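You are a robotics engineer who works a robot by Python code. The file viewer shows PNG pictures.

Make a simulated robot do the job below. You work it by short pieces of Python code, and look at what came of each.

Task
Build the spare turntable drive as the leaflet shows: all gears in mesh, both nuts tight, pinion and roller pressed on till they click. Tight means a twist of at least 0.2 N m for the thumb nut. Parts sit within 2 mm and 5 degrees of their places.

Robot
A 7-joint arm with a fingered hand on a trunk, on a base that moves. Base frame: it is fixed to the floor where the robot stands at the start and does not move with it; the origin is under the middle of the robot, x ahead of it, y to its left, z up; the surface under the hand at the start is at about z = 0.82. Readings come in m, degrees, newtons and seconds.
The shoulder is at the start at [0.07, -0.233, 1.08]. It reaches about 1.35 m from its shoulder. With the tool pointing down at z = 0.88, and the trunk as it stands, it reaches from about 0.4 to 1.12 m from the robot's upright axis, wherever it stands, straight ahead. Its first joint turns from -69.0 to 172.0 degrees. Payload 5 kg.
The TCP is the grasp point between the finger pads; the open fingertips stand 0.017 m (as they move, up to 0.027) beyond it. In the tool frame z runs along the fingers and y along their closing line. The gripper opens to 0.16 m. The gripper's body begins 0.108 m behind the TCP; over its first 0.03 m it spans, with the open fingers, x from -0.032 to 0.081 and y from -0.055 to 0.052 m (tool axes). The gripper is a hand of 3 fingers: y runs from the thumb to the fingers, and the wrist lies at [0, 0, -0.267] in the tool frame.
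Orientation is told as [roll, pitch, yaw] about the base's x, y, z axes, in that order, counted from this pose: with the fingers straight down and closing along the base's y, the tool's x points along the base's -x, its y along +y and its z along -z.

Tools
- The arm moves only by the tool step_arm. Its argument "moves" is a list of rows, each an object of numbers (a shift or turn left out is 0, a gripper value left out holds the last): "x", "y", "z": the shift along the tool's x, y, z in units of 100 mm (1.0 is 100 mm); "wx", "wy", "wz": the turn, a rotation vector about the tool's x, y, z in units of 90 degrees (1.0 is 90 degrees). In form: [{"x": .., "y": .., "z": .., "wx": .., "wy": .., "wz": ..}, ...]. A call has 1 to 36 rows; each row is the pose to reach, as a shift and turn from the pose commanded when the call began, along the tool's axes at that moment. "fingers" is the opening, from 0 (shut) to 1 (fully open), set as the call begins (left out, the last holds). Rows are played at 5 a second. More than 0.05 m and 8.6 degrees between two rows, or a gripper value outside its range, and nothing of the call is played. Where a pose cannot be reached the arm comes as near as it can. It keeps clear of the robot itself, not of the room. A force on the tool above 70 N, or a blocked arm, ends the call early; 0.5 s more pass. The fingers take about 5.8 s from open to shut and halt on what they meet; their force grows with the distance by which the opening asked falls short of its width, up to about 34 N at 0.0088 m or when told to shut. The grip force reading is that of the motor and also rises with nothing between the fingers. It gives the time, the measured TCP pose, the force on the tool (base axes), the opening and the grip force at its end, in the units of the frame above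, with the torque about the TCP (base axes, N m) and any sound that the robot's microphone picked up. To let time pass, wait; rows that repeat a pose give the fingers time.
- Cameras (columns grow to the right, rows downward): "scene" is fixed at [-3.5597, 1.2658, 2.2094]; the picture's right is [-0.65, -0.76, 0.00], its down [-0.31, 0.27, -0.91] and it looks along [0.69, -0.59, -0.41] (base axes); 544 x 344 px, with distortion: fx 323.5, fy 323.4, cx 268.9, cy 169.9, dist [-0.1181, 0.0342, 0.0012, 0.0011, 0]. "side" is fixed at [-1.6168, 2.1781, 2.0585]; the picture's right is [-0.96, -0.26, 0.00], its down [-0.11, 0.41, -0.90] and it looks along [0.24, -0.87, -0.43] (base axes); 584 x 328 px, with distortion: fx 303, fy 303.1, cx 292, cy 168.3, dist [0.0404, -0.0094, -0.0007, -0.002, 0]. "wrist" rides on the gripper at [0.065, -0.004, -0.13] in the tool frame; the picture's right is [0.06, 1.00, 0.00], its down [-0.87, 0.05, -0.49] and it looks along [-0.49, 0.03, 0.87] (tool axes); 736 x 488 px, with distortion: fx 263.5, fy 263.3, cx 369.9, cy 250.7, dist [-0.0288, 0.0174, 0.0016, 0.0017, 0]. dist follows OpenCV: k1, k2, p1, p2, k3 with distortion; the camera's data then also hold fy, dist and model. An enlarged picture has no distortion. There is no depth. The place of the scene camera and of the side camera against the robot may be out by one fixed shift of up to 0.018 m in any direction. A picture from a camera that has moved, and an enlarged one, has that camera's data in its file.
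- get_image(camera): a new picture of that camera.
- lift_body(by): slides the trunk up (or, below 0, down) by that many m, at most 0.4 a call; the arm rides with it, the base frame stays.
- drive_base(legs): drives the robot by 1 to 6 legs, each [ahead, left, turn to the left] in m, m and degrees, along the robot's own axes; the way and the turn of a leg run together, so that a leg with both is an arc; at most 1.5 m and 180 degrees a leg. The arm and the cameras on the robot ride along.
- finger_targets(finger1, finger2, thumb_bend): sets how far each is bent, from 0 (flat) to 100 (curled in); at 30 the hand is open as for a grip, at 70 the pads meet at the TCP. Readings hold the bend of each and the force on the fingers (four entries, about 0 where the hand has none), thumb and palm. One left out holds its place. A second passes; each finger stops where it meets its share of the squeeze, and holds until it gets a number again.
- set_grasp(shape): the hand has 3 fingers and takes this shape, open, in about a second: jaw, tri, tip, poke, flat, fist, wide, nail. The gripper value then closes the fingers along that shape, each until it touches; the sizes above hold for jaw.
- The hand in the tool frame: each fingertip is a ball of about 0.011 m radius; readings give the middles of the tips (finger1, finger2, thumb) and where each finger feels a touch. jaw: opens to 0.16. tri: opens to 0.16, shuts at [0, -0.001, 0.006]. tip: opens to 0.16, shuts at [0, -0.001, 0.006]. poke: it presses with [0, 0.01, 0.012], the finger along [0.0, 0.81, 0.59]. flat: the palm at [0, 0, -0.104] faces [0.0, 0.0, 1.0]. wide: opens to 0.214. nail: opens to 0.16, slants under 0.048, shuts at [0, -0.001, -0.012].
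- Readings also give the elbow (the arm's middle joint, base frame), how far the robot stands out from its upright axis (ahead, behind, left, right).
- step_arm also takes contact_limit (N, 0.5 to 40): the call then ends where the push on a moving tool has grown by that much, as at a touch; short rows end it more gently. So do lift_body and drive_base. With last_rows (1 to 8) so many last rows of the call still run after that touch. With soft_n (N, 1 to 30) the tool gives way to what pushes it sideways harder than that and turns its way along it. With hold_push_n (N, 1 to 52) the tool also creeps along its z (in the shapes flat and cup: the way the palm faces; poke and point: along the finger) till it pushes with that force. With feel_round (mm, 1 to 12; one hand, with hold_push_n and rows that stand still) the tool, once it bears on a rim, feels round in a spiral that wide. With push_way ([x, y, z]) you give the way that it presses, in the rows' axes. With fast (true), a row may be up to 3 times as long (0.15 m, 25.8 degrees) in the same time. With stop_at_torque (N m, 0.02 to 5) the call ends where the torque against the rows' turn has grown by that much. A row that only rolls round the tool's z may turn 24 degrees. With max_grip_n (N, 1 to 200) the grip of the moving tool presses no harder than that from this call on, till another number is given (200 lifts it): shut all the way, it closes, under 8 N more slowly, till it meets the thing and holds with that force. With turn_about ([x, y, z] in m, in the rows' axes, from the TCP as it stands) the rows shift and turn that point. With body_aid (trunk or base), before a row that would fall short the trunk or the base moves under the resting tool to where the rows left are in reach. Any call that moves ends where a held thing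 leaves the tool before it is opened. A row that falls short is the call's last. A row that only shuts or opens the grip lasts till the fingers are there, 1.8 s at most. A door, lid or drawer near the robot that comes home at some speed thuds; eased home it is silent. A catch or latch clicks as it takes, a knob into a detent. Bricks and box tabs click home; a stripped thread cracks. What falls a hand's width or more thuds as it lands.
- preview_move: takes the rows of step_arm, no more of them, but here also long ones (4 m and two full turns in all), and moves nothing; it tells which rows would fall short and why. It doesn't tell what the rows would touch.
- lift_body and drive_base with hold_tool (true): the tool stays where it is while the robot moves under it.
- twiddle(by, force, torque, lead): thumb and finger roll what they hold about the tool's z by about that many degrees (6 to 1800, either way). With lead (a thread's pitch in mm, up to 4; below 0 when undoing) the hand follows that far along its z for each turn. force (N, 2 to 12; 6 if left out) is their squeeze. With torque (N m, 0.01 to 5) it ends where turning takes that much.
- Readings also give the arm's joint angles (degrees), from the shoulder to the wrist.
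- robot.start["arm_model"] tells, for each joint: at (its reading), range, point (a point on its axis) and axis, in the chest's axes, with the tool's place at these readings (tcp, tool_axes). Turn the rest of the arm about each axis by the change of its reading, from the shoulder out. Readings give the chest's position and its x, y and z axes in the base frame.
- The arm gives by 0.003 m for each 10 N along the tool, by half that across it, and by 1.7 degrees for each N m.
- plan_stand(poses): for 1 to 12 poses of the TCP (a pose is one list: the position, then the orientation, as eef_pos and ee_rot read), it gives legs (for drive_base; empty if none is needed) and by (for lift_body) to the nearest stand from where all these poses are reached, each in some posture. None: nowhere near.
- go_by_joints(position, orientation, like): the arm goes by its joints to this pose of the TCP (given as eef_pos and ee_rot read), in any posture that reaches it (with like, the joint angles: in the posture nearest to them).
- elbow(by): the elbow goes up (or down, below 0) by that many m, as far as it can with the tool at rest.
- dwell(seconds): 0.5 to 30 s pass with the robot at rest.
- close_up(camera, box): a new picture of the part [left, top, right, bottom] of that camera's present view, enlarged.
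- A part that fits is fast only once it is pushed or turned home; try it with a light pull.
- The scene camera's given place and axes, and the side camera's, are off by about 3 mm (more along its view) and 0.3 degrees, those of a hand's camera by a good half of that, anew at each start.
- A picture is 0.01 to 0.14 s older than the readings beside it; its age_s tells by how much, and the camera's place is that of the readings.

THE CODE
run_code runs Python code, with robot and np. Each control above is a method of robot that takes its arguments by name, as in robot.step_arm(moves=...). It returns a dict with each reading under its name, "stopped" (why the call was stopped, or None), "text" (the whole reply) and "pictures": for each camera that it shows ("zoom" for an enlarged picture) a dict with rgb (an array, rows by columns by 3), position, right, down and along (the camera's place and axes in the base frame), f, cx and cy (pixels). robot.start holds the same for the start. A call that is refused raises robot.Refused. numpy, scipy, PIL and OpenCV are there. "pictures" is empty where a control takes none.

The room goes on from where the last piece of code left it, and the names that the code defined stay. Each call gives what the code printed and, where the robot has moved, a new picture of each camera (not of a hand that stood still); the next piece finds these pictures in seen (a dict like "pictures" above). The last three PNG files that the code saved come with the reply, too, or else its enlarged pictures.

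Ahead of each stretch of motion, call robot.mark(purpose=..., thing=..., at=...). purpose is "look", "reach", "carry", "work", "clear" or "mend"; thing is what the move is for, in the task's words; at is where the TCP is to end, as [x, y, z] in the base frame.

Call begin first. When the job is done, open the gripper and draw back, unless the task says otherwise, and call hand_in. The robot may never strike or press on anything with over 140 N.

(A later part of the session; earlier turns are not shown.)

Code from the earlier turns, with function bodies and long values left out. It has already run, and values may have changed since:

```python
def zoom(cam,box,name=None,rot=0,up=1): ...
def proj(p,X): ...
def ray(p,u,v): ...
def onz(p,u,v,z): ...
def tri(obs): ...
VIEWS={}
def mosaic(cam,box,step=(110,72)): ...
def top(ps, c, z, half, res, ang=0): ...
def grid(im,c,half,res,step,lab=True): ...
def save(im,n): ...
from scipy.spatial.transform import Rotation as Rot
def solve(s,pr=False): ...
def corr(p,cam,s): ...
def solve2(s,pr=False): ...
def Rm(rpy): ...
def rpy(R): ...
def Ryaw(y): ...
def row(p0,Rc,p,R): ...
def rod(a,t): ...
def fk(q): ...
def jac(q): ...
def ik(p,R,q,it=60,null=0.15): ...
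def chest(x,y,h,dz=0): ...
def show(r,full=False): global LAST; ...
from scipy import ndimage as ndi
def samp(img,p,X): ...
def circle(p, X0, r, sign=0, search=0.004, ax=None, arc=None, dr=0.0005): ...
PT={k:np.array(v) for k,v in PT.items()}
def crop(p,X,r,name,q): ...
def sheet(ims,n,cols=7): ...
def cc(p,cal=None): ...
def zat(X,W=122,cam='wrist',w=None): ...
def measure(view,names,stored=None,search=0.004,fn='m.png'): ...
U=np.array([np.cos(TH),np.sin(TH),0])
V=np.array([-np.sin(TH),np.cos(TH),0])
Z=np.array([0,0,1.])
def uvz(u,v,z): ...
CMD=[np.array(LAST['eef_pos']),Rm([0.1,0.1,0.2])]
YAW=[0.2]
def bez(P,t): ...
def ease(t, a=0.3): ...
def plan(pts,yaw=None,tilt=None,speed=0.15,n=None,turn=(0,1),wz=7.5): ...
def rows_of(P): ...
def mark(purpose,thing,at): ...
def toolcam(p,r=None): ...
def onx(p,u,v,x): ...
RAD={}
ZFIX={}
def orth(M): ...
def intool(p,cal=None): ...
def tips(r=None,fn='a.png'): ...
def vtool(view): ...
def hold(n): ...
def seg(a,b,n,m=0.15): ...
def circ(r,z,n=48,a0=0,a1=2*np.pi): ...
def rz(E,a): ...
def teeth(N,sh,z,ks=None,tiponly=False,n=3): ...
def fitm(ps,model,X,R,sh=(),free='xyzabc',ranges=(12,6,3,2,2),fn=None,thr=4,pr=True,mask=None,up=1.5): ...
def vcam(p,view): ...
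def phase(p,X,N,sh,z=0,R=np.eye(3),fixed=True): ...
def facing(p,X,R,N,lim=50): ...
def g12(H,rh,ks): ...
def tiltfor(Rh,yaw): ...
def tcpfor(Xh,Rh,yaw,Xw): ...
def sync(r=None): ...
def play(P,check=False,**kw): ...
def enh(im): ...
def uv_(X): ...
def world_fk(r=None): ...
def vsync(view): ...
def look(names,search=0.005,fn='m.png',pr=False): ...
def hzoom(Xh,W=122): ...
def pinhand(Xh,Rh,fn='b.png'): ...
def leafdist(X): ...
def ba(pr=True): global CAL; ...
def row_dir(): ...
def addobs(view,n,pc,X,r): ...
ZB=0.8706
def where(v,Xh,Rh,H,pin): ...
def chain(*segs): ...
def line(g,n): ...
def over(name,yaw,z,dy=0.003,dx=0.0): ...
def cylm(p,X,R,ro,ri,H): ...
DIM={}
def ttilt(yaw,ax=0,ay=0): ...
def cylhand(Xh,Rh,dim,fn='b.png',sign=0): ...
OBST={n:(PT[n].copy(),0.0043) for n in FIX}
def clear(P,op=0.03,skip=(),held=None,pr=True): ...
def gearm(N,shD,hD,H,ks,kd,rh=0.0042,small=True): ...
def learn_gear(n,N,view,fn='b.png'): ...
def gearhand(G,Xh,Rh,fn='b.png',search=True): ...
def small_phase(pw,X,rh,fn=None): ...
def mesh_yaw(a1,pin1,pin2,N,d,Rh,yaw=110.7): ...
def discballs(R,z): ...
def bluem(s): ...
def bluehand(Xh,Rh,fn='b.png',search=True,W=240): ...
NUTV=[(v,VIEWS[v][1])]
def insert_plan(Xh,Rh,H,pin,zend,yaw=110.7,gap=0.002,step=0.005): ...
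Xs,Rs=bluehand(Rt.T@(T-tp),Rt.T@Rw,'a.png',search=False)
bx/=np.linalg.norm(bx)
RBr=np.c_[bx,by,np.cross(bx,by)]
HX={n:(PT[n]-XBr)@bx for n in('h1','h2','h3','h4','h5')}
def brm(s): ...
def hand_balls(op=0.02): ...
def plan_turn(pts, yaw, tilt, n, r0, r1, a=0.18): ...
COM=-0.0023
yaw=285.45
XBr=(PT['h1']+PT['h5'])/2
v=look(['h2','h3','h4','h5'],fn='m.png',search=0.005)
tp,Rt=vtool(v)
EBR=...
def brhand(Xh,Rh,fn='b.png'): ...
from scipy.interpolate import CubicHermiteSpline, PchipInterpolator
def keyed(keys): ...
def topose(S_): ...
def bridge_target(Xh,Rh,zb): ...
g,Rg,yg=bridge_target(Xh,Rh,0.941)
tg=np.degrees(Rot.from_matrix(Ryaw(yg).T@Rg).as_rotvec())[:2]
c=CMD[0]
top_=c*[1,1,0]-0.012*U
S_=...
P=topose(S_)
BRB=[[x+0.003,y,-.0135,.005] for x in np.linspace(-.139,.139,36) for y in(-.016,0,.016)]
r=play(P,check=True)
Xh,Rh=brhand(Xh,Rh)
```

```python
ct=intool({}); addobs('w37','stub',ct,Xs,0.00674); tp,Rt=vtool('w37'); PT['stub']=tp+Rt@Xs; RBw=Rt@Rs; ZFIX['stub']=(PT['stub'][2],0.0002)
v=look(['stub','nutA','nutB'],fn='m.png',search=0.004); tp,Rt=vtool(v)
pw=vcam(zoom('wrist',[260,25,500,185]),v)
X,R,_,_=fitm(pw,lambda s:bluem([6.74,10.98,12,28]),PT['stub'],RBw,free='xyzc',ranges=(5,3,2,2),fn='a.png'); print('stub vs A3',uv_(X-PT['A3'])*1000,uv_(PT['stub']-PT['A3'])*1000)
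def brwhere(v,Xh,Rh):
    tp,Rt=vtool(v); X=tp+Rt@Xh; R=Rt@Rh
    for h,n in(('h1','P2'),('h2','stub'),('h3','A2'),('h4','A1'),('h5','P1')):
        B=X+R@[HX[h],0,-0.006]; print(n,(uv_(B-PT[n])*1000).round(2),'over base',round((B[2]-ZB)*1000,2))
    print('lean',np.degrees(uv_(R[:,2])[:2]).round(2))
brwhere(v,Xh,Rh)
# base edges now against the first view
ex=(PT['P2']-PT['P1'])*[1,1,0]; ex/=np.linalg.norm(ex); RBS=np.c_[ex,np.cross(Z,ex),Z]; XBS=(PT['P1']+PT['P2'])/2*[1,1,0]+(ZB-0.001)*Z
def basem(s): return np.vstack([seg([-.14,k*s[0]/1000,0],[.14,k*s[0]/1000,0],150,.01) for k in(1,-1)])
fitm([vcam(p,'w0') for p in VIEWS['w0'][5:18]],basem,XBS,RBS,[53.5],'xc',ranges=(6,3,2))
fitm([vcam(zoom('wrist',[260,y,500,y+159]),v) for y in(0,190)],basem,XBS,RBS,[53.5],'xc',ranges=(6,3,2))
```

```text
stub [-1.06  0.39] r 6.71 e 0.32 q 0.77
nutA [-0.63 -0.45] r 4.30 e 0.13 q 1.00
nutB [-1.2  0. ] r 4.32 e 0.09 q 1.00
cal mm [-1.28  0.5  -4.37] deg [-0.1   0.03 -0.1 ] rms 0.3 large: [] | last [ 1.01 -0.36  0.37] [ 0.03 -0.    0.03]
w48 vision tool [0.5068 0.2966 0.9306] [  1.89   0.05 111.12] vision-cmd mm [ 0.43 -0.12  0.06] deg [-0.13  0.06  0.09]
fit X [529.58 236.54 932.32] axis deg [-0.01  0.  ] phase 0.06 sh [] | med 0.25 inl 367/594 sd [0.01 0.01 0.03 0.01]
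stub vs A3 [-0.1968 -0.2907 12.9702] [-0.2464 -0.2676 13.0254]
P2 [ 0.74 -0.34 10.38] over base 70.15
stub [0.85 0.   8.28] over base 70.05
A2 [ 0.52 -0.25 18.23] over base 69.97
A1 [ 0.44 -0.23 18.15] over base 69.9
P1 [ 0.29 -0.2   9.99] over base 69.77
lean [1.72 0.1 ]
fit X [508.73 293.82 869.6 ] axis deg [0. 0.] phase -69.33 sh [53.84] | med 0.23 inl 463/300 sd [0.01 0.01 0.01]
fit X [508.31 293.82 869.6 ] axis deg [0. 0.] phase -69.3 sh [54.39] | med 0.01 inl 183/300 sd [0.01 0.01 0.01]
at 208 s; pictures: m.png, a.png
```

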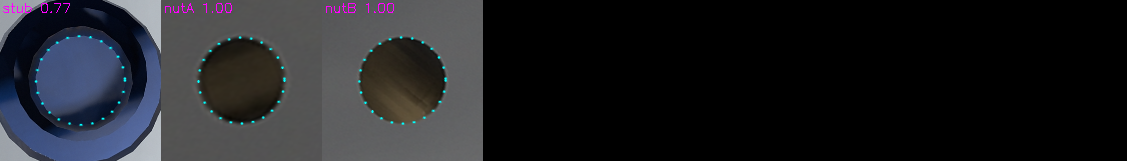

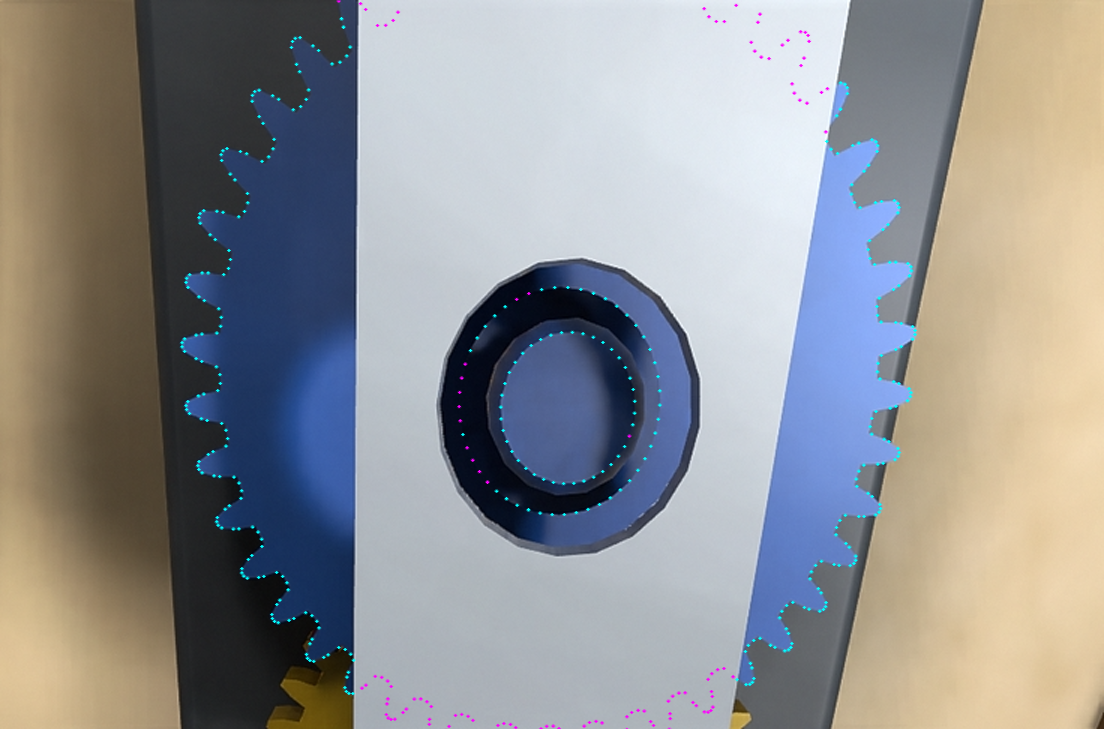

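```python
def bridge_go(zb,n,**kw):
    g,Rg,yg=bridge_target(Xh,Rh,zb); t=Rot.from_matrix(Rg@Ryaw(yg).T).as_rotvec()
    mark('carry','bridge plate',g)
    return play(plan([g],yaw=yg,tilt=t,n=n),check=True,**kw)
vsync(v)
r=bridge_go(PT['P1'][2]+0.002,4)
v=look(['stub','nutA','nutB'],fn='m.png',search=0.004); Xh,Rh=brhand(Xh,Rh); brwhere(v,Xh,Rh)
```

```text
vision-cmd mm [ 0.43 -0.12  0.06] deg [-0.13  0.06  0.09]
time: 208.7 | eef_pos: [0.5073, 0.2958, 0.9225] | ee_rot: [0.0, 0.1, 111.3] | contact_force: [0.7, -0.1, -1.7] | wrist_torque: [0.0, -0.01, 0.02] | opening: 0.0329 | gripper_force: 7.6 | shape: nail | bend: [67.0, 67.0, 52.0] | finger forces: [3.6, 3.6, 0.0, 0.0, 7.2, 0.0] | fingertips: [[0.0152, 0.0276, -0.012], [-0.0152, 0.0269, -0.0127], [0.0, -0.0287, -0.0129]] | touch: [[0.0151, 0.0178, -0.0115], [-0.0152, 0.0182, -0.0119], [-0.0003, -0.02, -0.0135]] | joint angles: [115.9, 35.1, -117.6, 119.4, -69.6, 12.2, -4.5] | joints allow a turn about the tool's z of: [180.0, -170.0] | STOPPED: None
  read-cmd mm [ 0.7 -1.   0.1] deg [-0.06 -0.2   0.28]
stub [-1.02  0.66] r 6.73 e 0.34 q 0.94
nutA [-0.42  0.7 ] r 4.31 e 0.10 q 1.00
nutB [-0.75  0.45] r 4.32 e 0.11 q 1.00
cal mm [-1.28  0.5  -4.37] deg [-0.1   0.03 -0.1 ] rms 0.3 large: [] | last [ 0.88 -0.65 -0.06] [0.02 0.01 0.09]
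w49 vision tool [0.5073 0.2968 0.9228] [  0.2    0.12 111.15] vision-cmd mm [ 0.75 -0.01  0.41] deg [-0.15 -0.01  0.13]
fit X [  3.33  -0.34 -16.  ] axis deg [-0.07  0.22] phase 0.32 sh [] | med 0.00 inl 416/540 sd [0.01 0.   0.02 0.07 0.01 0.  ]
P2 [ 1.   -0.34  2.82] over base 62.61
stub [ 1.08 -0.01  0.65] over base 62.4
A2 [ 0.72 -0.24 10.46] over base 62.22
A1 [ 0.61 -0.22 10.29] over base 62.06
P1 [ 0.42 -0.18  1.99] over base 61.79
lean [-0.02  0.19]
at 209 s; pictures: scene, wrist, side, m.png, b.png
```

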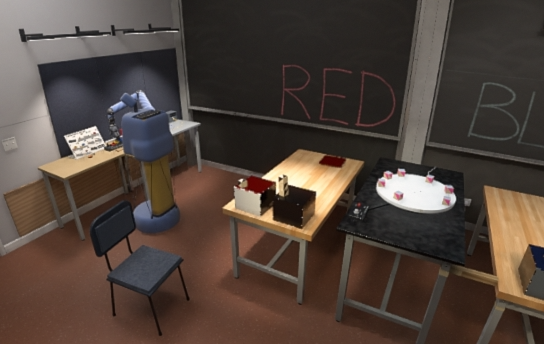

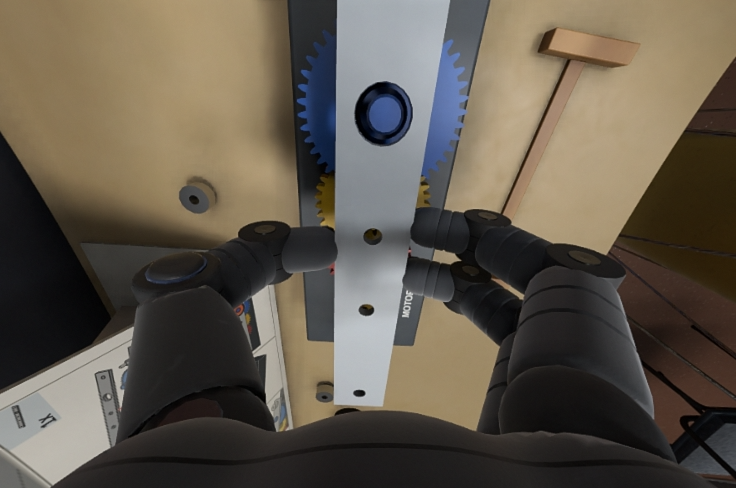

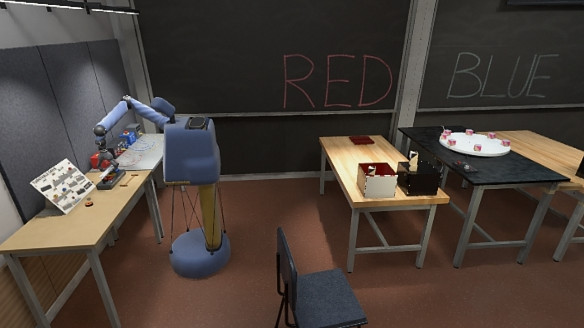

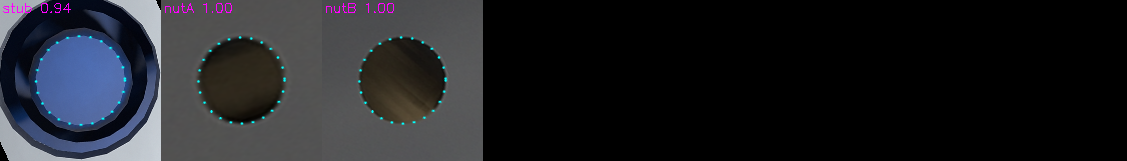

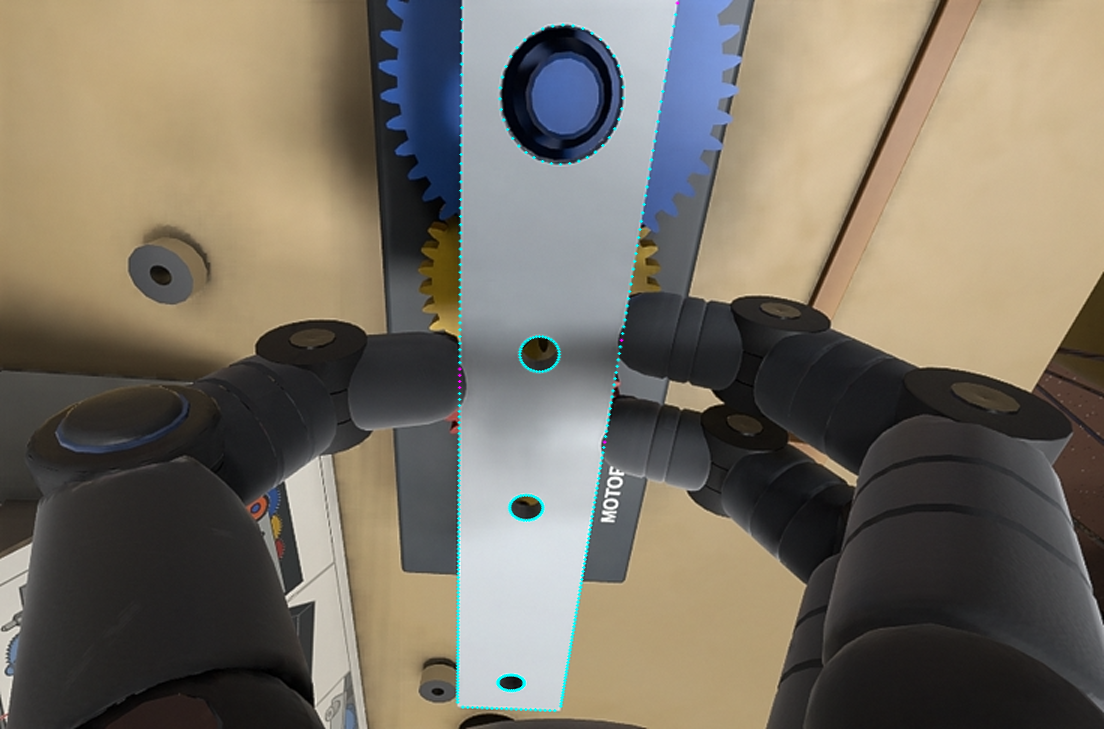

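```python
vsync(v)
g,Rg,yg=bridge_target(Xh,Rh,PT['P1'][2]+0.0008); t=Rot.from_matrix(Rg@Ryaw(yg).T).as_rotvec(); g=g-0.0001*U
mark('carry','bridge plate',g-0.005*Z)
r=play(chain(lambda:plan([g],yaw=yg,tilt=t,n=2),lambda:line(g-0.005*Z,4)),contact_limit=2.5)
v=look(['stub','nutA','nutB'],fn='m.png',search=0.004); Xh,Rh=brhand(Xh,Rh); brwhere(v,Xh,Rh)
```

```text
vision-cmd mm [ 0.75 -0.01  0.41] deg [-0.15 -0.01  0.13]
time: 210.3 | eef_pos: [0.5063, 0.2956, 0.9157] | ee_rot: [0.0, 0.1, 111.2] | contact_force: [-0.1, 1.1, -1.2] | wrist_torque: [0.02, -0.03, -0.03] | opening: 0.0329 | gripper_force: 7.9 | shape: nail | bend: [67.0, 67.0, 52.0] | finger forces: [3.5, 3.6, 0.0, 0.0, 7.1, 0.1] | fingertips: [[0.0152, 0.0276, -0.012], [-0.0152, 0.0269, -0.0127], [0.0, -0.0287, -0.0129]] | touch: [[0.0151, 0.0184, -0.0117], [-0.015, 0.018, -0.0113], [-0.0002, -0.0195, -0.013]] | joint angles: [115.6, 34.9, -118.1, 119.4, -69.1, 11.8, -4.4] | joints allow a turn about the tool's z of: [180.0, -170.0] | STOPPED: None
  read-cmd mm [-0.1 -1.2 -0.5] deg [-0.08 -0.26  0.19]
stub [-1.01  0.43] r 6.74 e 0.34 q 0.93
nutA [-1.59  0.64] r 4.31 e 0.11 q 1.00
nutB [-0.98  0.79] r 4.33 e 0.10 q 1.00
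cal mm [-1.28  0.5  -4.37] deg [-0.1   0.03 -0.1 ] rms 0.29 large: [] | last [ 1.06 -0.38 -0.26] [ 0.    0.03 -0.09]
w50 vision tool [0.5061 0.2968 0.9159] [  0.19   0.08 111.14] vision-cmd mm [-0.3   0.04 -0.25] deg [-0.13 -0.08  0.13]
fit X [  3.34  -0.33 -16.  ] axis deg [-0.02  0.22] phase 0.32 sh [] | med 0.01 inl 417/540 sd [0.01 0.   0.02 0.08 0.01 0.  ]
P2 [-0.07  0.07 -4.22] over base 55.58
stub [ 0.01  0.39 -6.29] over base 55.46
A2 [-0.34  0.17  3.59] over base 55.36
A1 [-0.45  0.19  3.5 ] over base 55.27
P1 [-0.64  0.23 -4.68] over base 55.12
lean [-0.03  0.1 ]
at 210 s; pictures: scene, wrist, side, m.png, b.png
```

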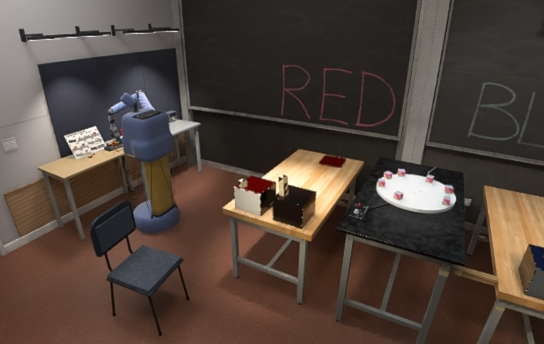

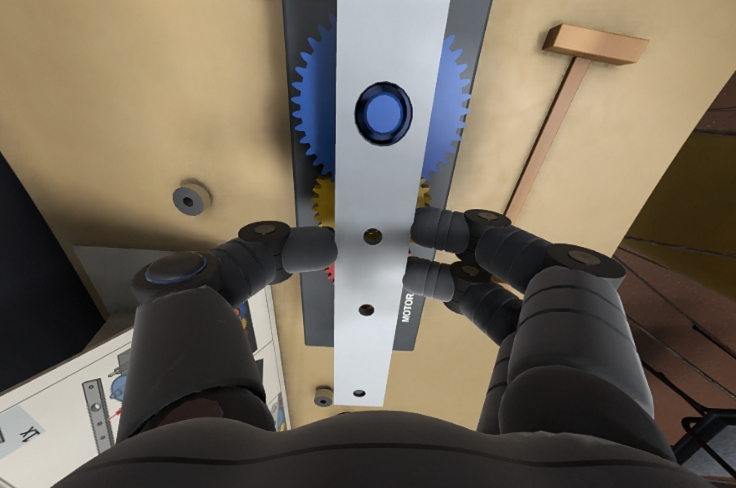

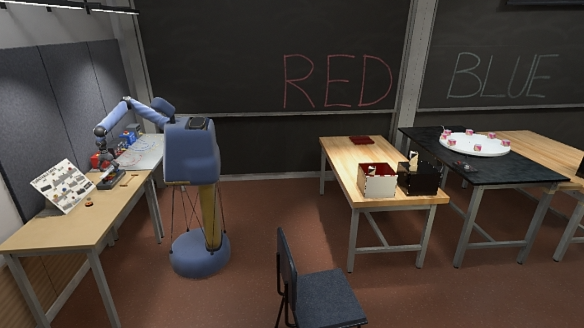

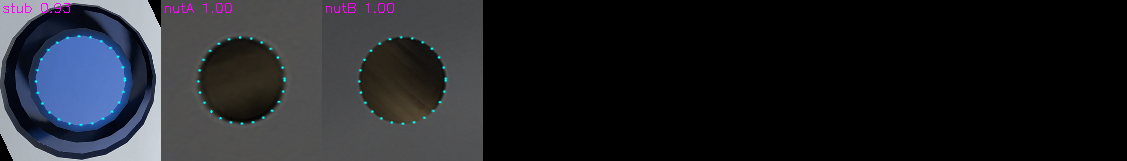

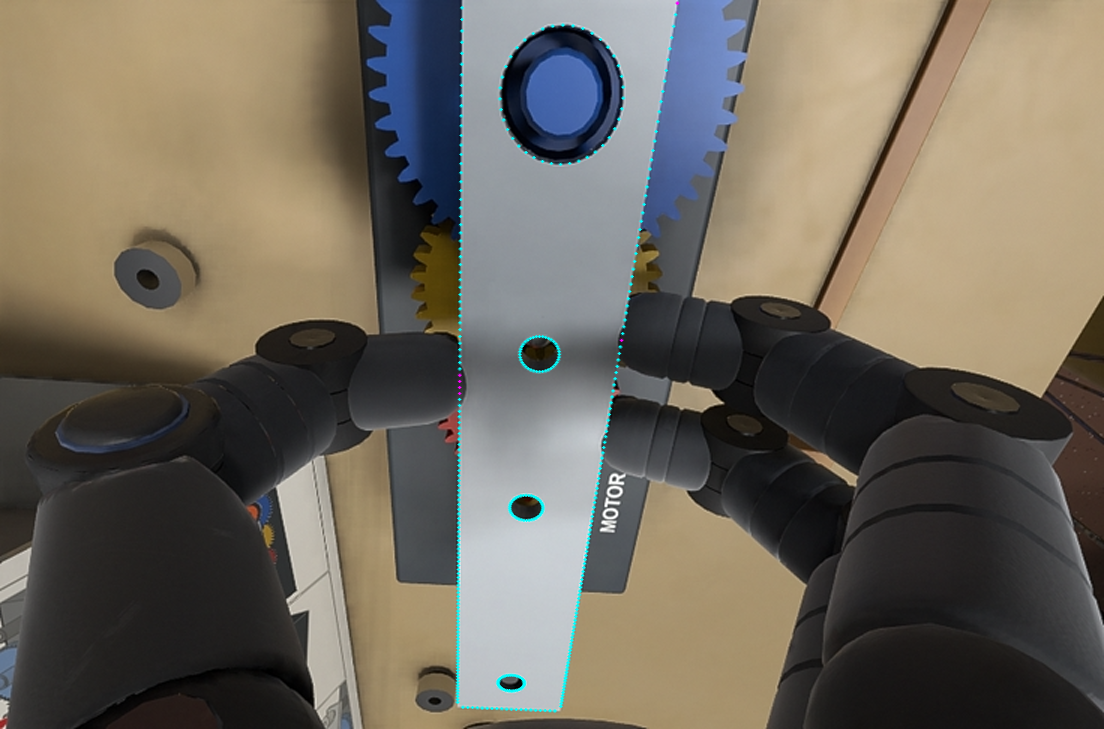

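```python
g=CMD[0]-0.0137*Z-0.0002*V+0.0001*U
mark('carry','bridge plate',g)
r=play(line(g,9),contact_limit=4)
v=look(['stub','nutA','nutB','A1','A2','P1'],fn='m.png',search=0.003); Xh,Rh=brhand(Xh,Rh); brwhere(v,Xh,Rh)
```

```text
time: 212.5 | eef_pos: [0.5062, 0.2953, 0.9017] | ee_rot: [0.0, 0.1, 111.2] | contact_force: [-0.3, -0.8, -0.3] | wrist_torque: [-0.02, -0.04, 0.03] | opening: 0.0329 | gripper_force: 7.1 | shape: nail | bend: [67.0, 67.0, 52.0] | finger forces: [3.6, 3.6, 0.1, 0.1, 7.2, 0.1] | fingertips: [[0.0152, 0.0276, -0.012], [-0.0152, 0.0269, -0.0127], [0.0, -0.0287, -0.0129]] | touch: [[0.0146, 0.0183, -0.0115], [-0.0152, 0.0182, -0.0123], [0.0004, -0.0202, -0.0135]] | joint angles: [114.4, 34.8, -118.4, 119.2, -68.7, 10.6, -4.6] | joints allow a turn about the tool's z of: [180.0, -170.0] | STOPPED: None
  read-cmd mm [-0.4 -1.3 -0.8] deg [-0.08 -0.26  0.19]
stub [-1.1   0.99] r 6.69 e 0.37 q 0.86
nutA [-1.38  0.68] r 4.31 e 0.12 q 1.00
nutB [-1.75  0.58] r 4.30 e 0.10 q 1.00
A1 [-0.96  0.58] r 2.78 e 0.24 q 0.86
A2 [ 1.54 -2.42] r 3.01 e 0.69 q 0.36
P1 [-0.92  0.39] r 2.98 e 0.28 q 0.54
cal mm [-1.28  0.5  -4.37] deg [-0.1   0.03 -0.1 ] rms 0.3 large: [] | last [ 1.16 -0.97  0.53] [-0.04 -0.12 -0.02]
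w51 vision tool [0.5071 0.2964 0.9025] [  0.21   0.09 111.13] vision-cmd mm [ 0.47 -0.21  0.02] deg [-0.15 -0.07  0.11]
fit X [  3.34  -0.33 -16.02] axis deg [0.01 0.26] phase 0.32 sh [] | med 0.01 inl 370/540 sd [0.01 0.   0.02 0.07 0.01 0.  ]
P2 [  0.65  -0.67 -17.67] over base 42.14
stub [  0.77  -0.37 -19.67] over base 42.04
A2 [ 0.4  -0.55 -9.82] over base 41.96
A1 [ 0.31 -0.53 -9.89] over base 41.89
P1 [  0.15  -0.48 -18.05] over base 41.77
lean [-0.06  0.08]
at 213 s; pictures: scene, wrist, side, m.png, b.png
```

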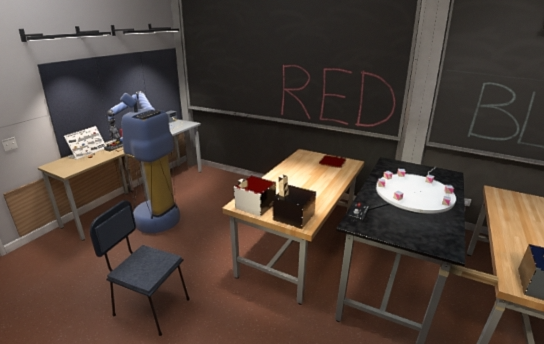

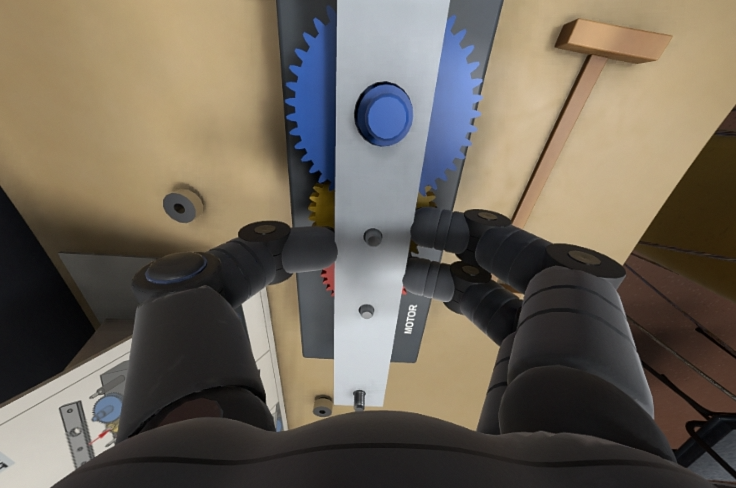

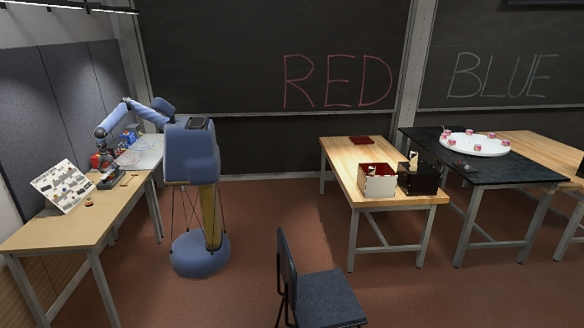

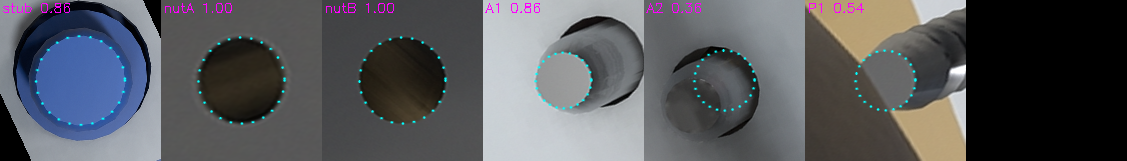

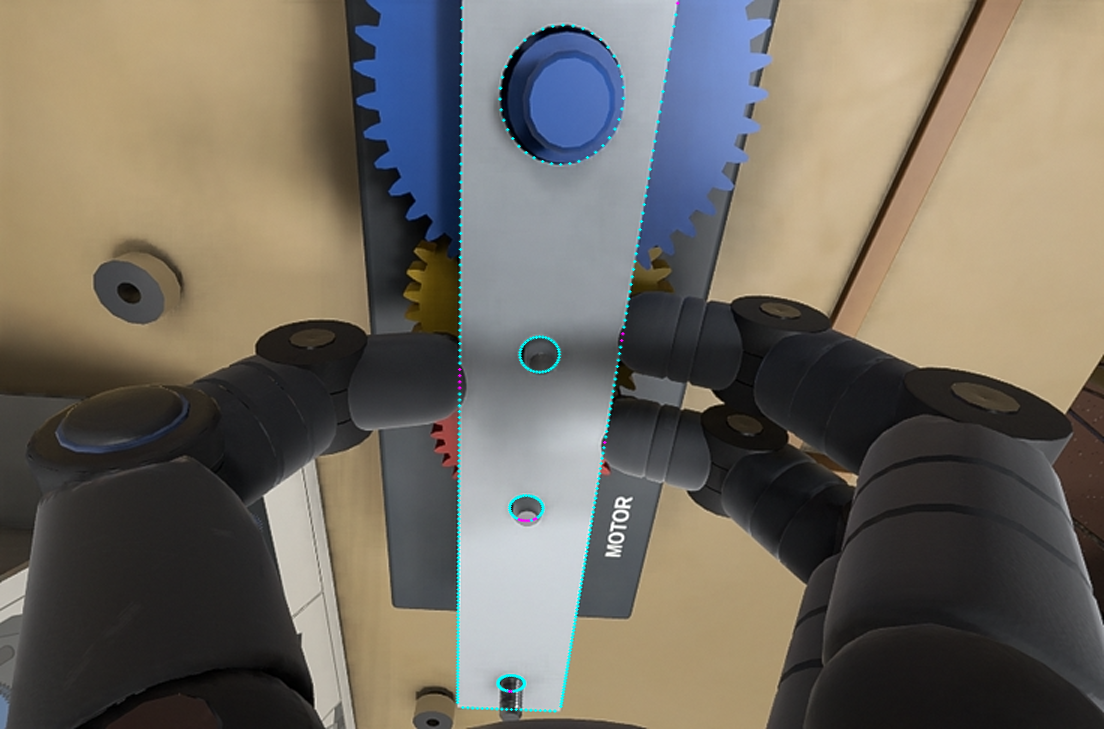

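```python
vsync(v)
g=CMD[0]*[1,1,0]+0.94*Z
mark('clear','bridge plate',g)
r=play(chain(lambda:hold(3),lambda:plan([g],tilt=[0,0,0],n=5)),check=True,fingers=0.046/0.16)
for i,x in enumerate(np.linspace(-.125,.125,26)): OBST['br%d'%i]=(XBS*[1,1,0]+ex*x+(ZB+.048)*Z,.0195)
def poly(r,z,N,ks=None,n=5):
    return np.vstack([seg([r*np.cos(2*np.pi*k/N),r*np.sin(2*np.pi*k/N),z],[r*np.cos(2*np.pi*(k+1)/N),r*np.sin(2*np.pi*(k+1)/N),z],n) for k in (range(N) if ks is None else ks)])
def nutm(p,X,R,ro,ri,hh,N=14):
    d=R.T@(p['position']-X); a=np.arctan2(d[1],d[0]); ks=[k for k in range(N) if np.hypot(d[0],d[1])*np.cos(2*np.pi*(k+.5)/N-a)>0.016]
    return np.vstack([poly(ro,0,N),circ(ri,0,48),poly(ro,-hh,N,ks,7)])
def nutphase(p,X,R,ro=0.013,N=14):
    img=ndi.gaussian_filter(p['rgb'].astype(float),(0.8,0.8,0)); E=poly(ro,0,N,n=7); best=[]
    for a in np.arange(-np.pi/N,np.pi/N,0.008):
        E1=rz(E,a); P=X+E1[:,:3]@R.T; n_=np.cross(E1[:,3:],Z)@R.T*0.00008
        best.append((np.sqrt(np.linalg.norm(samp(img,p,P+n_)-samp(img,p,P-n_),axis=1)).mean(),a))
    return max(best)[1]
pw=vcam(NUTV[0][1],NUTV[0][0]); R=rod([0,0,1],nutphase(pw,PT['nutA'],np.eye(3)))
_,RNA,s,_=fitm(pw,lambda s:nutm(pw,PT['nutA'],R,*(s/1000)),PT['nutA'],R,[13,4.3,12],'xyc',ranges=(16,10,5,2,2),fn='a.png'); DIM['nut']=s/1000
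yaw=110.7; g=over('nutB',yaw,0.8203,dy=0.002); P=plan([CMD[0]+0.015*Z+0.03*U,g+0.13*Z,g+0.09*Z,g+0.03*Z],yaw=yaw,tilt=[0,0,0],n=13)
assert clear(P,0.042)>0.004; clear(P+[(g,P[-1][1])],0.036,skip=['nutB'])
mark('reach','thumb nut',g)
r=play(P,check=True,fingers=0.034/0.16)
v=look(['nutB','stub','P2'],fn='m.png')
pw=vcam(VIEWS[v][0],v); R=rod([0,0,1],nutphase(pw,PT['nutB'],np.eye(3)))
_,RNB,s,_=fitm(pw,lambda s:nutm(pw,PT['nutB'],R,*(s/1000)),PT['nutB'],R,DIM['nut']*1000,'xyc',ranges=(8,5,2,2),fn='b.png')
```

```text
vision-cmd mm [ 0.47 -0.21  0.02] deg [-0.15 -0.07  0.11]
time: 215.1 | eef_pos: [0.5064, 0.2961, 0.9395] | ee_rot: [-0.4, -0.1, 111.2] | contact_force: [1.2, -0.9, 0.3] | wrist_torque: [0.02, -0.02, 0.0] | opening: 0.0472 | gripper_force: 0.0 | shape: nail | bend: [62.0, 63.0, 47.0] | finger forces: [0.1, 0.1, 0.0, 0.0, 0.0, 0.0] | fingertips: [[0.0147, 0.0342, -0.0113], [-0.015, 0.0322, -0.0108], [-0.0002, -0.0354, -0.0136]] | joint angles: [117.5, 35.4, -117.4, 119.8, -69.7, 13.5, -4.3] | joints allow a turn about the tool's z of: [180.0, -170.0] | STOPPED: None
  read-cmd mm [-0.7 -0.3 -0.5] deg [ 0.24 -0.34  0.07]
fit X [442.48 591.19 836.31] axis deg [0. 0.] phase -3.15 sh [13.05  4.32 11.13] | med 0.01 inl 160/160 sd [0.01 0.01 0.2  0.01 0.01 0.02]
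clear mm [('nutB', np.float64(21.1)), ('leaf', np.float64(21.2)), ('br12', np.float64(24.3)), ('br13', np.float64(24.6))]
clear mm [('leaf', np.float64(18.5)), ('base', np.float64(20.7)), ('br12', np.float64(23.3)), ('br13', np.float64(23.6))]
time: 218.1 | eef_pos: [0.6479, 0.3673, 0.8515] | ee_rot: [-0.3, -0.4, 110.8] | contact_force: [-0.2, 0.3, -1.5] | wrist_torque: [0.01, -0.04, 0.0] | opening: 0.0332 | gripper_force: 0.0 | shape: nail | bend: [66.0, 66.0, 52.0] | finger forces: [0.0, 0.1, 0.0, 0.1, 0.0, 0.0] | fingertips: [[0.0145, 0.027, -0.0123], [-0.0145, 0.0268, -0.0126], [-0.0001, -0.0281, -0.013]] | joint angles: [108.5, 27.4, -121.6, 95.5, -65.4, 13.8, -18.9] | joints allow a turn about the tool's z of: [190.0, -160.0] | STOPPED: None
  read-cmd mm [-0.1 -0.1  1.2] deg [ 0.48 -0.14  0.1 ]
nutB [-0.19 -0.15] r 4.32 e 0.13 q 1.00
cal mm [-1.28  0.5  -4.37] deg [-0.1   0.03 -0.1 ] rms 0.3 large: [] | last [0.19 0.13 0.02] [ 0. -0. -0.]
w52 vision tool [0.6478 0.3681 0.8512] [ -0.07  -0.52 110.61] vision-cmd mm [-0.13  0.75  0.92] deg [ 0.51  0.12 -0.09]
fit X [646.09 366.65 836.3 ] axis deg [0. 0.] phase -8.86 sh [13.08  4.32 11.01] | med 0.01 inl 158/160 sd [0.01 0.01 0.23 0.01 0.01 0.05]
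at 218 s; pictures: scene, wrist, side, a.png, m.png, b.png
```

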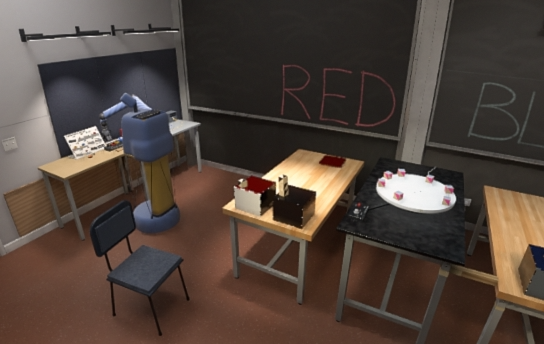

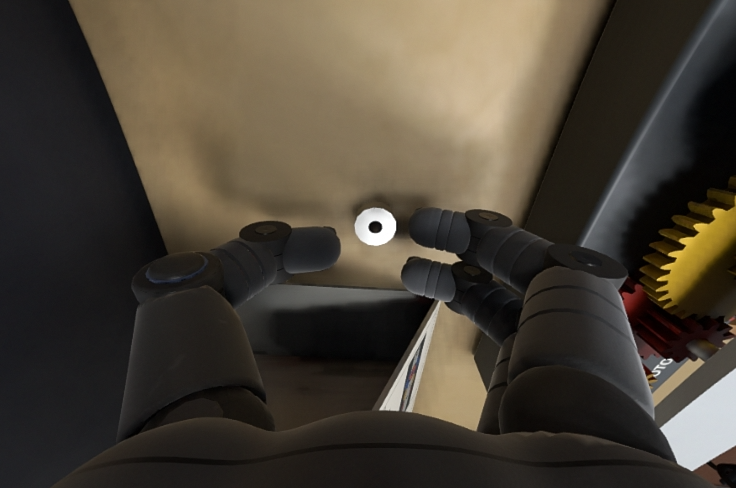

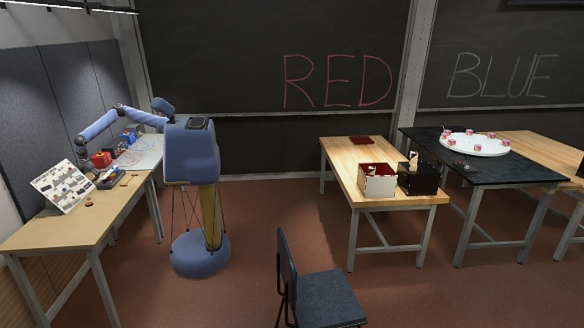

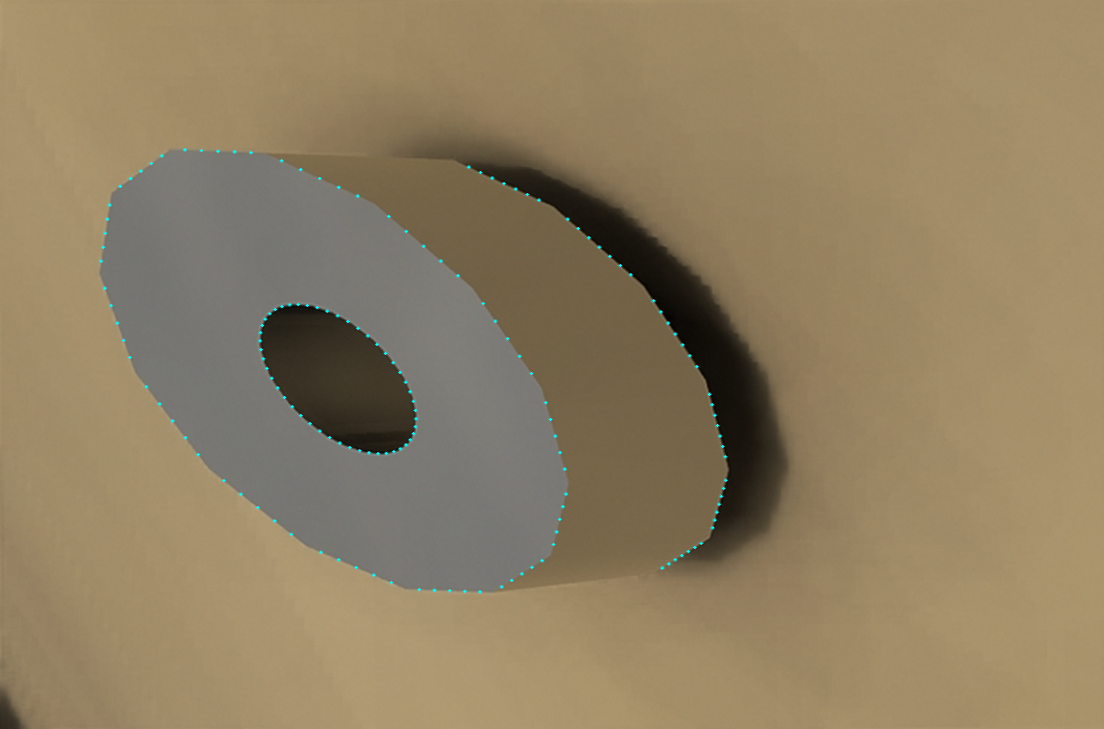

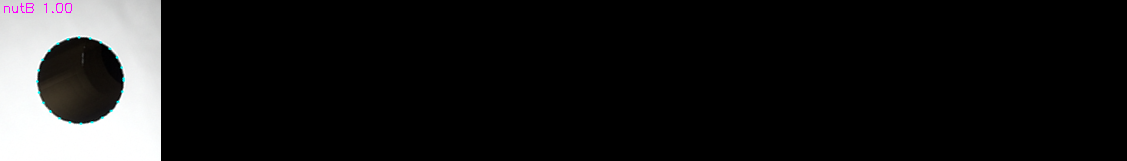

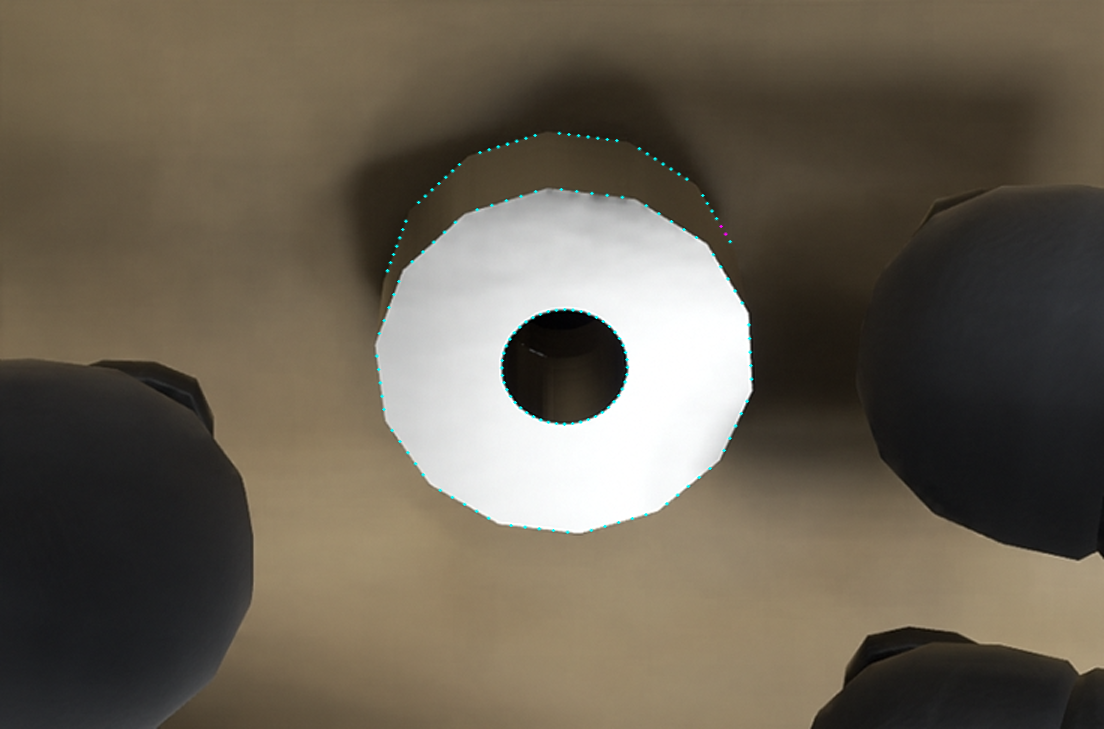

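```python
DIM['nut']=np.array([13.05,4.32,11.05])/1000; H=0.016
vsync(v)
g=over('nutB',yaw,0.8200,dy=0.002)
mark('reach','thumb nut',g)
r=play(plan([g+0.02*Z,g],yaw=yaw,tilt=ttilt(yaw,-1.0),n=5),check=True)
r=play(hold(8),fingers=0,max_grip_n=6,hold_push_n=1.5)
def nuthand(Xh,Rh,fn='b.png',search=True,pt=None,free='xyzabc'):
    pt=pt or hzoom(Xh+[0,0,0.004])
    if search: Xh,_,_,_=circle(pt,Xh,0.00432,0,0.003)
    Rh=Rh@rod([0,0,1],nutphase(pt,Xh,Rh)); E=nutm(pt,Xh,Rh,*DIM['nut'])
    return fitm(pt,lambda s:E,Xh,Rh,free=free,ranges=(12,8,5,3,2,2),fn=fn,thr=3)[:2]
Xh,Rh=nuthand(np.array([0,0.002,-0.0165]),Rm(r['ee_rot']).T@RNB)
```

```text
vision-cmd mm [-0.13  0.75  0.92] deg [ 0.51  0.12 -0.09]
time: 219.3 | eef_pos: [0.6477, 0.3668, 0.8187] | ee_rot: [0.6, 0.1, 110.8] | contact_force: [0.1, 0.3, 1.6] | wrist_torque: [0.0, -0.01, 0.02] | opening: 0.0335 | gripper_force: 0.0 | shape: nail | bend: [66.0, 66.0, 52.0] | finger forces: [0.0, 0.7, 0.0, 0.1, 0.8, 0.0] | fingertips: [[0.0145, 0.027, -0.0123], [-0.0145, 0.0268, -0.0126], [-0.0001, -0.0281, -0.013]] | touch: [-, [-0.0167, 0.0208, -0.001], [0.0006, -0.0287, -0.0012]] | joint angles: [106.6, 26.4, -122.9, 94.1, -64.1, 13.2, -19.1] | joints allow a turn about the tool's z of: [190.0, -160.0] | STOPPED: None
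  read-cmd mm [-0.3 -0.6 -1.3] deg [ 0.05 -0.41  0.1 ]
time: 223.0 | eef_pos: [0.6479, 0.365, 0.8186] | ee_rot: [1.1, 0.3, 110.7] | contact_force: [0.2, 1.1, 2.5] | mean force: [0.11, 0.23, 2.1] | wrist_torque: [0.05, -0.01, 0.01] | opening: 0.0126 | gripper_force: 5.7 | shape: nail | bend: [72.0, 72.0, 56.0] | finger forces: [3.3, 2.5, 0.1, 0.0, 6.6, 0.0] | fingertips: [[0.0146, 0.0162, -0.0111], [-0.0149, 0.0157, -0.0116], [0.0002, -0.0199, -0.0132]] | touch: [[0.0097, 0.0093, -0.0124], [-0.0086, 0.0097, -0.0113], [-0.0008, -0.013, -0.012]] | joint angles: [106.5, 26.3, -122.9, 93.8, -64.4, 13.7, -19.4] | joints allow a turn about the tool's z of: [190.0, -160.0] | STOPPED: None
  resync: planned end [0.648  0.3674 0.82  ]
fit X [  0.15   1.9  -17.01] axis deg [0.27 1.15] phase -63.28 sh [] | med 0.03 inl 125/160 sd [0.03 0.01 0.06 0.13 0.08 0.26]
at 223 s; pictures: scene, wrist, side, b.png
```

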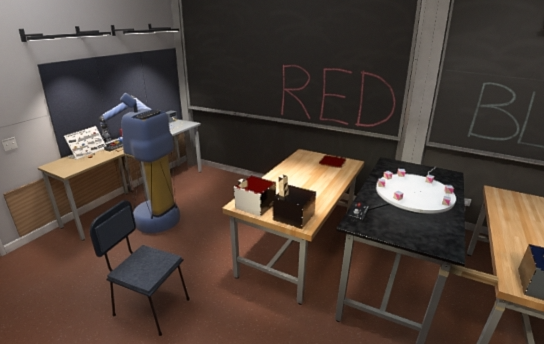

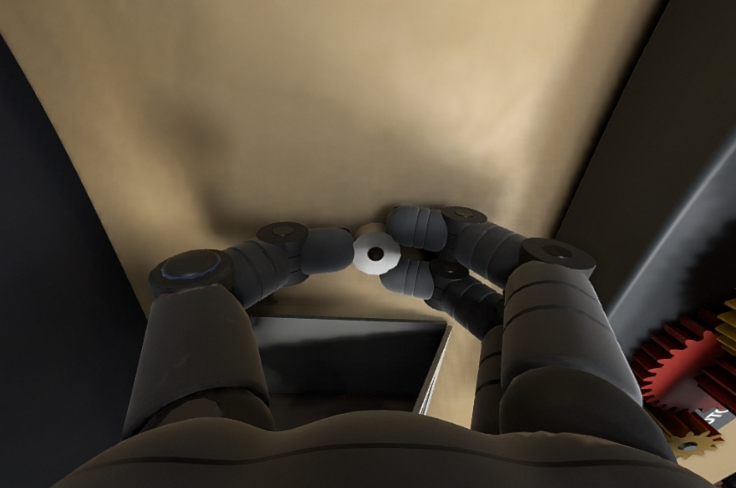

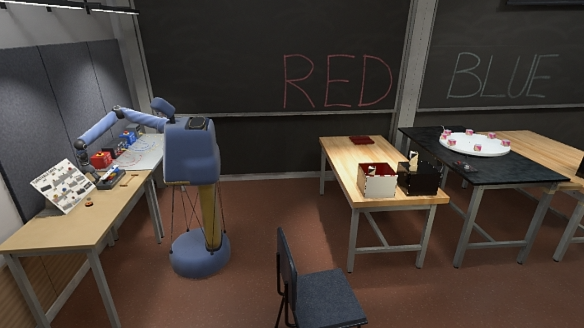

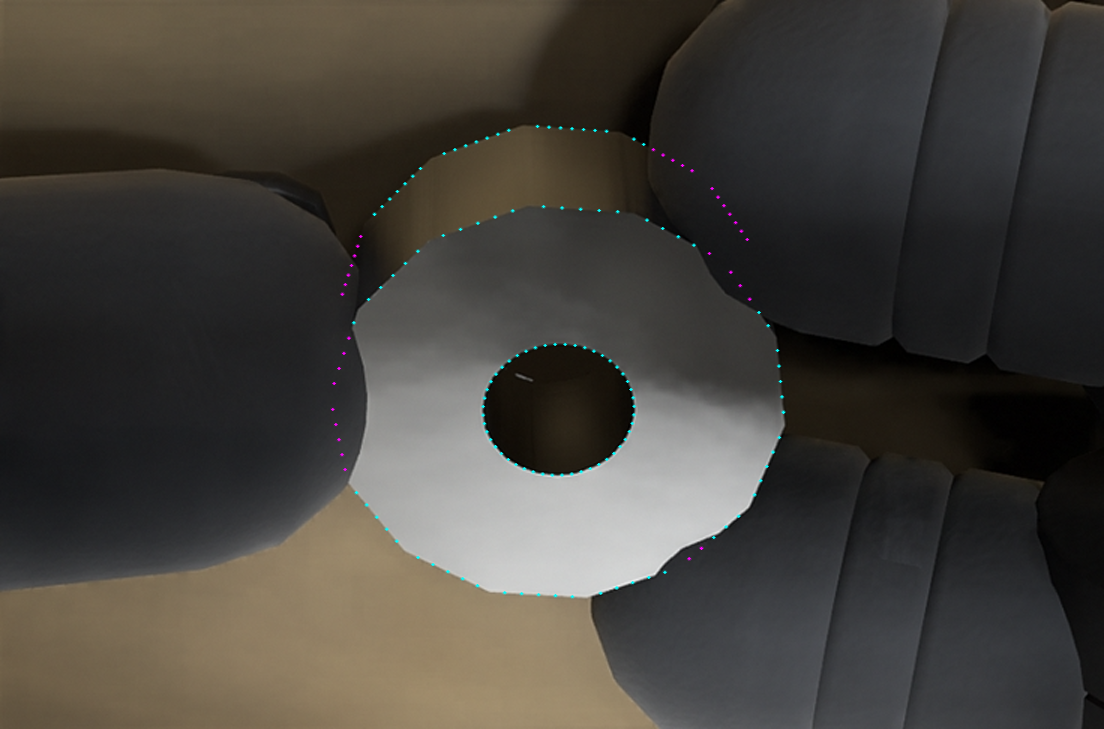

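```python
del OBST['nutB']; CMD[0]=PT['nutB']-CMD[1]@Xh; yp=110.7
g,t=tcpfor(Xh,Rh,yp,PT['P2']+(H+0.006)*Z); c=CMD[0]
P=plan([c+0.07*Z-0.01*V,c+0.14*Z-0.07*V,g+0.035*Z+0.04*U,g+0.025*Z,g],yaw=yp,tilt=t,n=19,turn=(0.15,0.9))
assert clear(P,0.013,held=[[0,.002,-.011,.0135]])>0.002
mark('carry','thumb nut',g)
r=play(P,check=True)
v=look(['stub','A1','A2','P1'],fn='m.png',search=0.003)
Xh,Rh=nuthand(Xh,Rh); where(v,Xh,Rh,H,'P2')
```

```text
clear mm [('P2', np.float64(2.3)), ('br24', np.float64(14.3)), ('br25', np.float64(14.3)), ('br23', np.float64(14.3))]
time: 227.1 | eef_pos: [0.5547, 0.174, 0.9347] | ee_rot: [1.1, 0.3, 110.9] | contact_force: [-0.2, -0.8, -0.1] | wrist_torque: [-0.03, -0.04, -0.01] | opening: 0.0126 | gripper_force: 5.9 | shape: nail | bend: [72.0, 72.0, 56.0] | finger forces: [3.4, 2.2, 0.0, 0.0, 5.3, 0.1] | fingertips: [[0.0154, 0.016, -0.0119], [-0.0149, 0.0157, -0.0116], [-0.0004, -0.0208, -0.013]] | touch: [[0.0097, 0.0089, -0.0123], [-0.0082, 0.0098, -0.0121], [-0.0015, -0.0104, -0.0126]] | joint angles: [120.6, 47.1, -122.8, 120.5, -72.4, 13.4, -16.1] | joints allow a turn about the tool's z of: [190.0, -160.0] | STOPPED: None
  read-cmd mm [ 1.  -3.4 -0.7] deg [-0.01 -0.05  0.2 ]
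stub [-1.76 -0.57] r 6.77 e 0.30 q 0.88
A1 [-1.94 -0.13] r 2.80 e 0.15 q 0.90
A2 [-1.8  -0.41] r 2.80 e 0.22 q 0.88
P1 [-2343.27  4285.63] r 4884.89 e 9.00 q 0.00
cal mm [-1.28  0.5  -4.37] deg [-0.1   0.03 -0.1 ] rms 0.3 large: [] | last [ 1.5   1.02 -0.45] [-0.05 -0.   -0.01]
w53 vision tool [0.5538 0.176  0.9348] [  1.2    0.23 110.67] vision-cmd mm [ 0.05 -1.45 -0.61] deg [ 0.02  0.06 -0.03]
fit X [  0.17   1.82 -16.83] axis deg [0.32 0.79] phase -63.33 sh [] | med 0.05 inl 126/160 sd [0.03 0.01 0.06 0.11 0.08 0.25]
bottom-pin top (u,v,z) mm [-0.44 -1.36  5.23] lean deg [ 0.41 -0.09] bottom over base 65.02
at 227 s; pictures: scene, wrist, side, m.png, b.png
```

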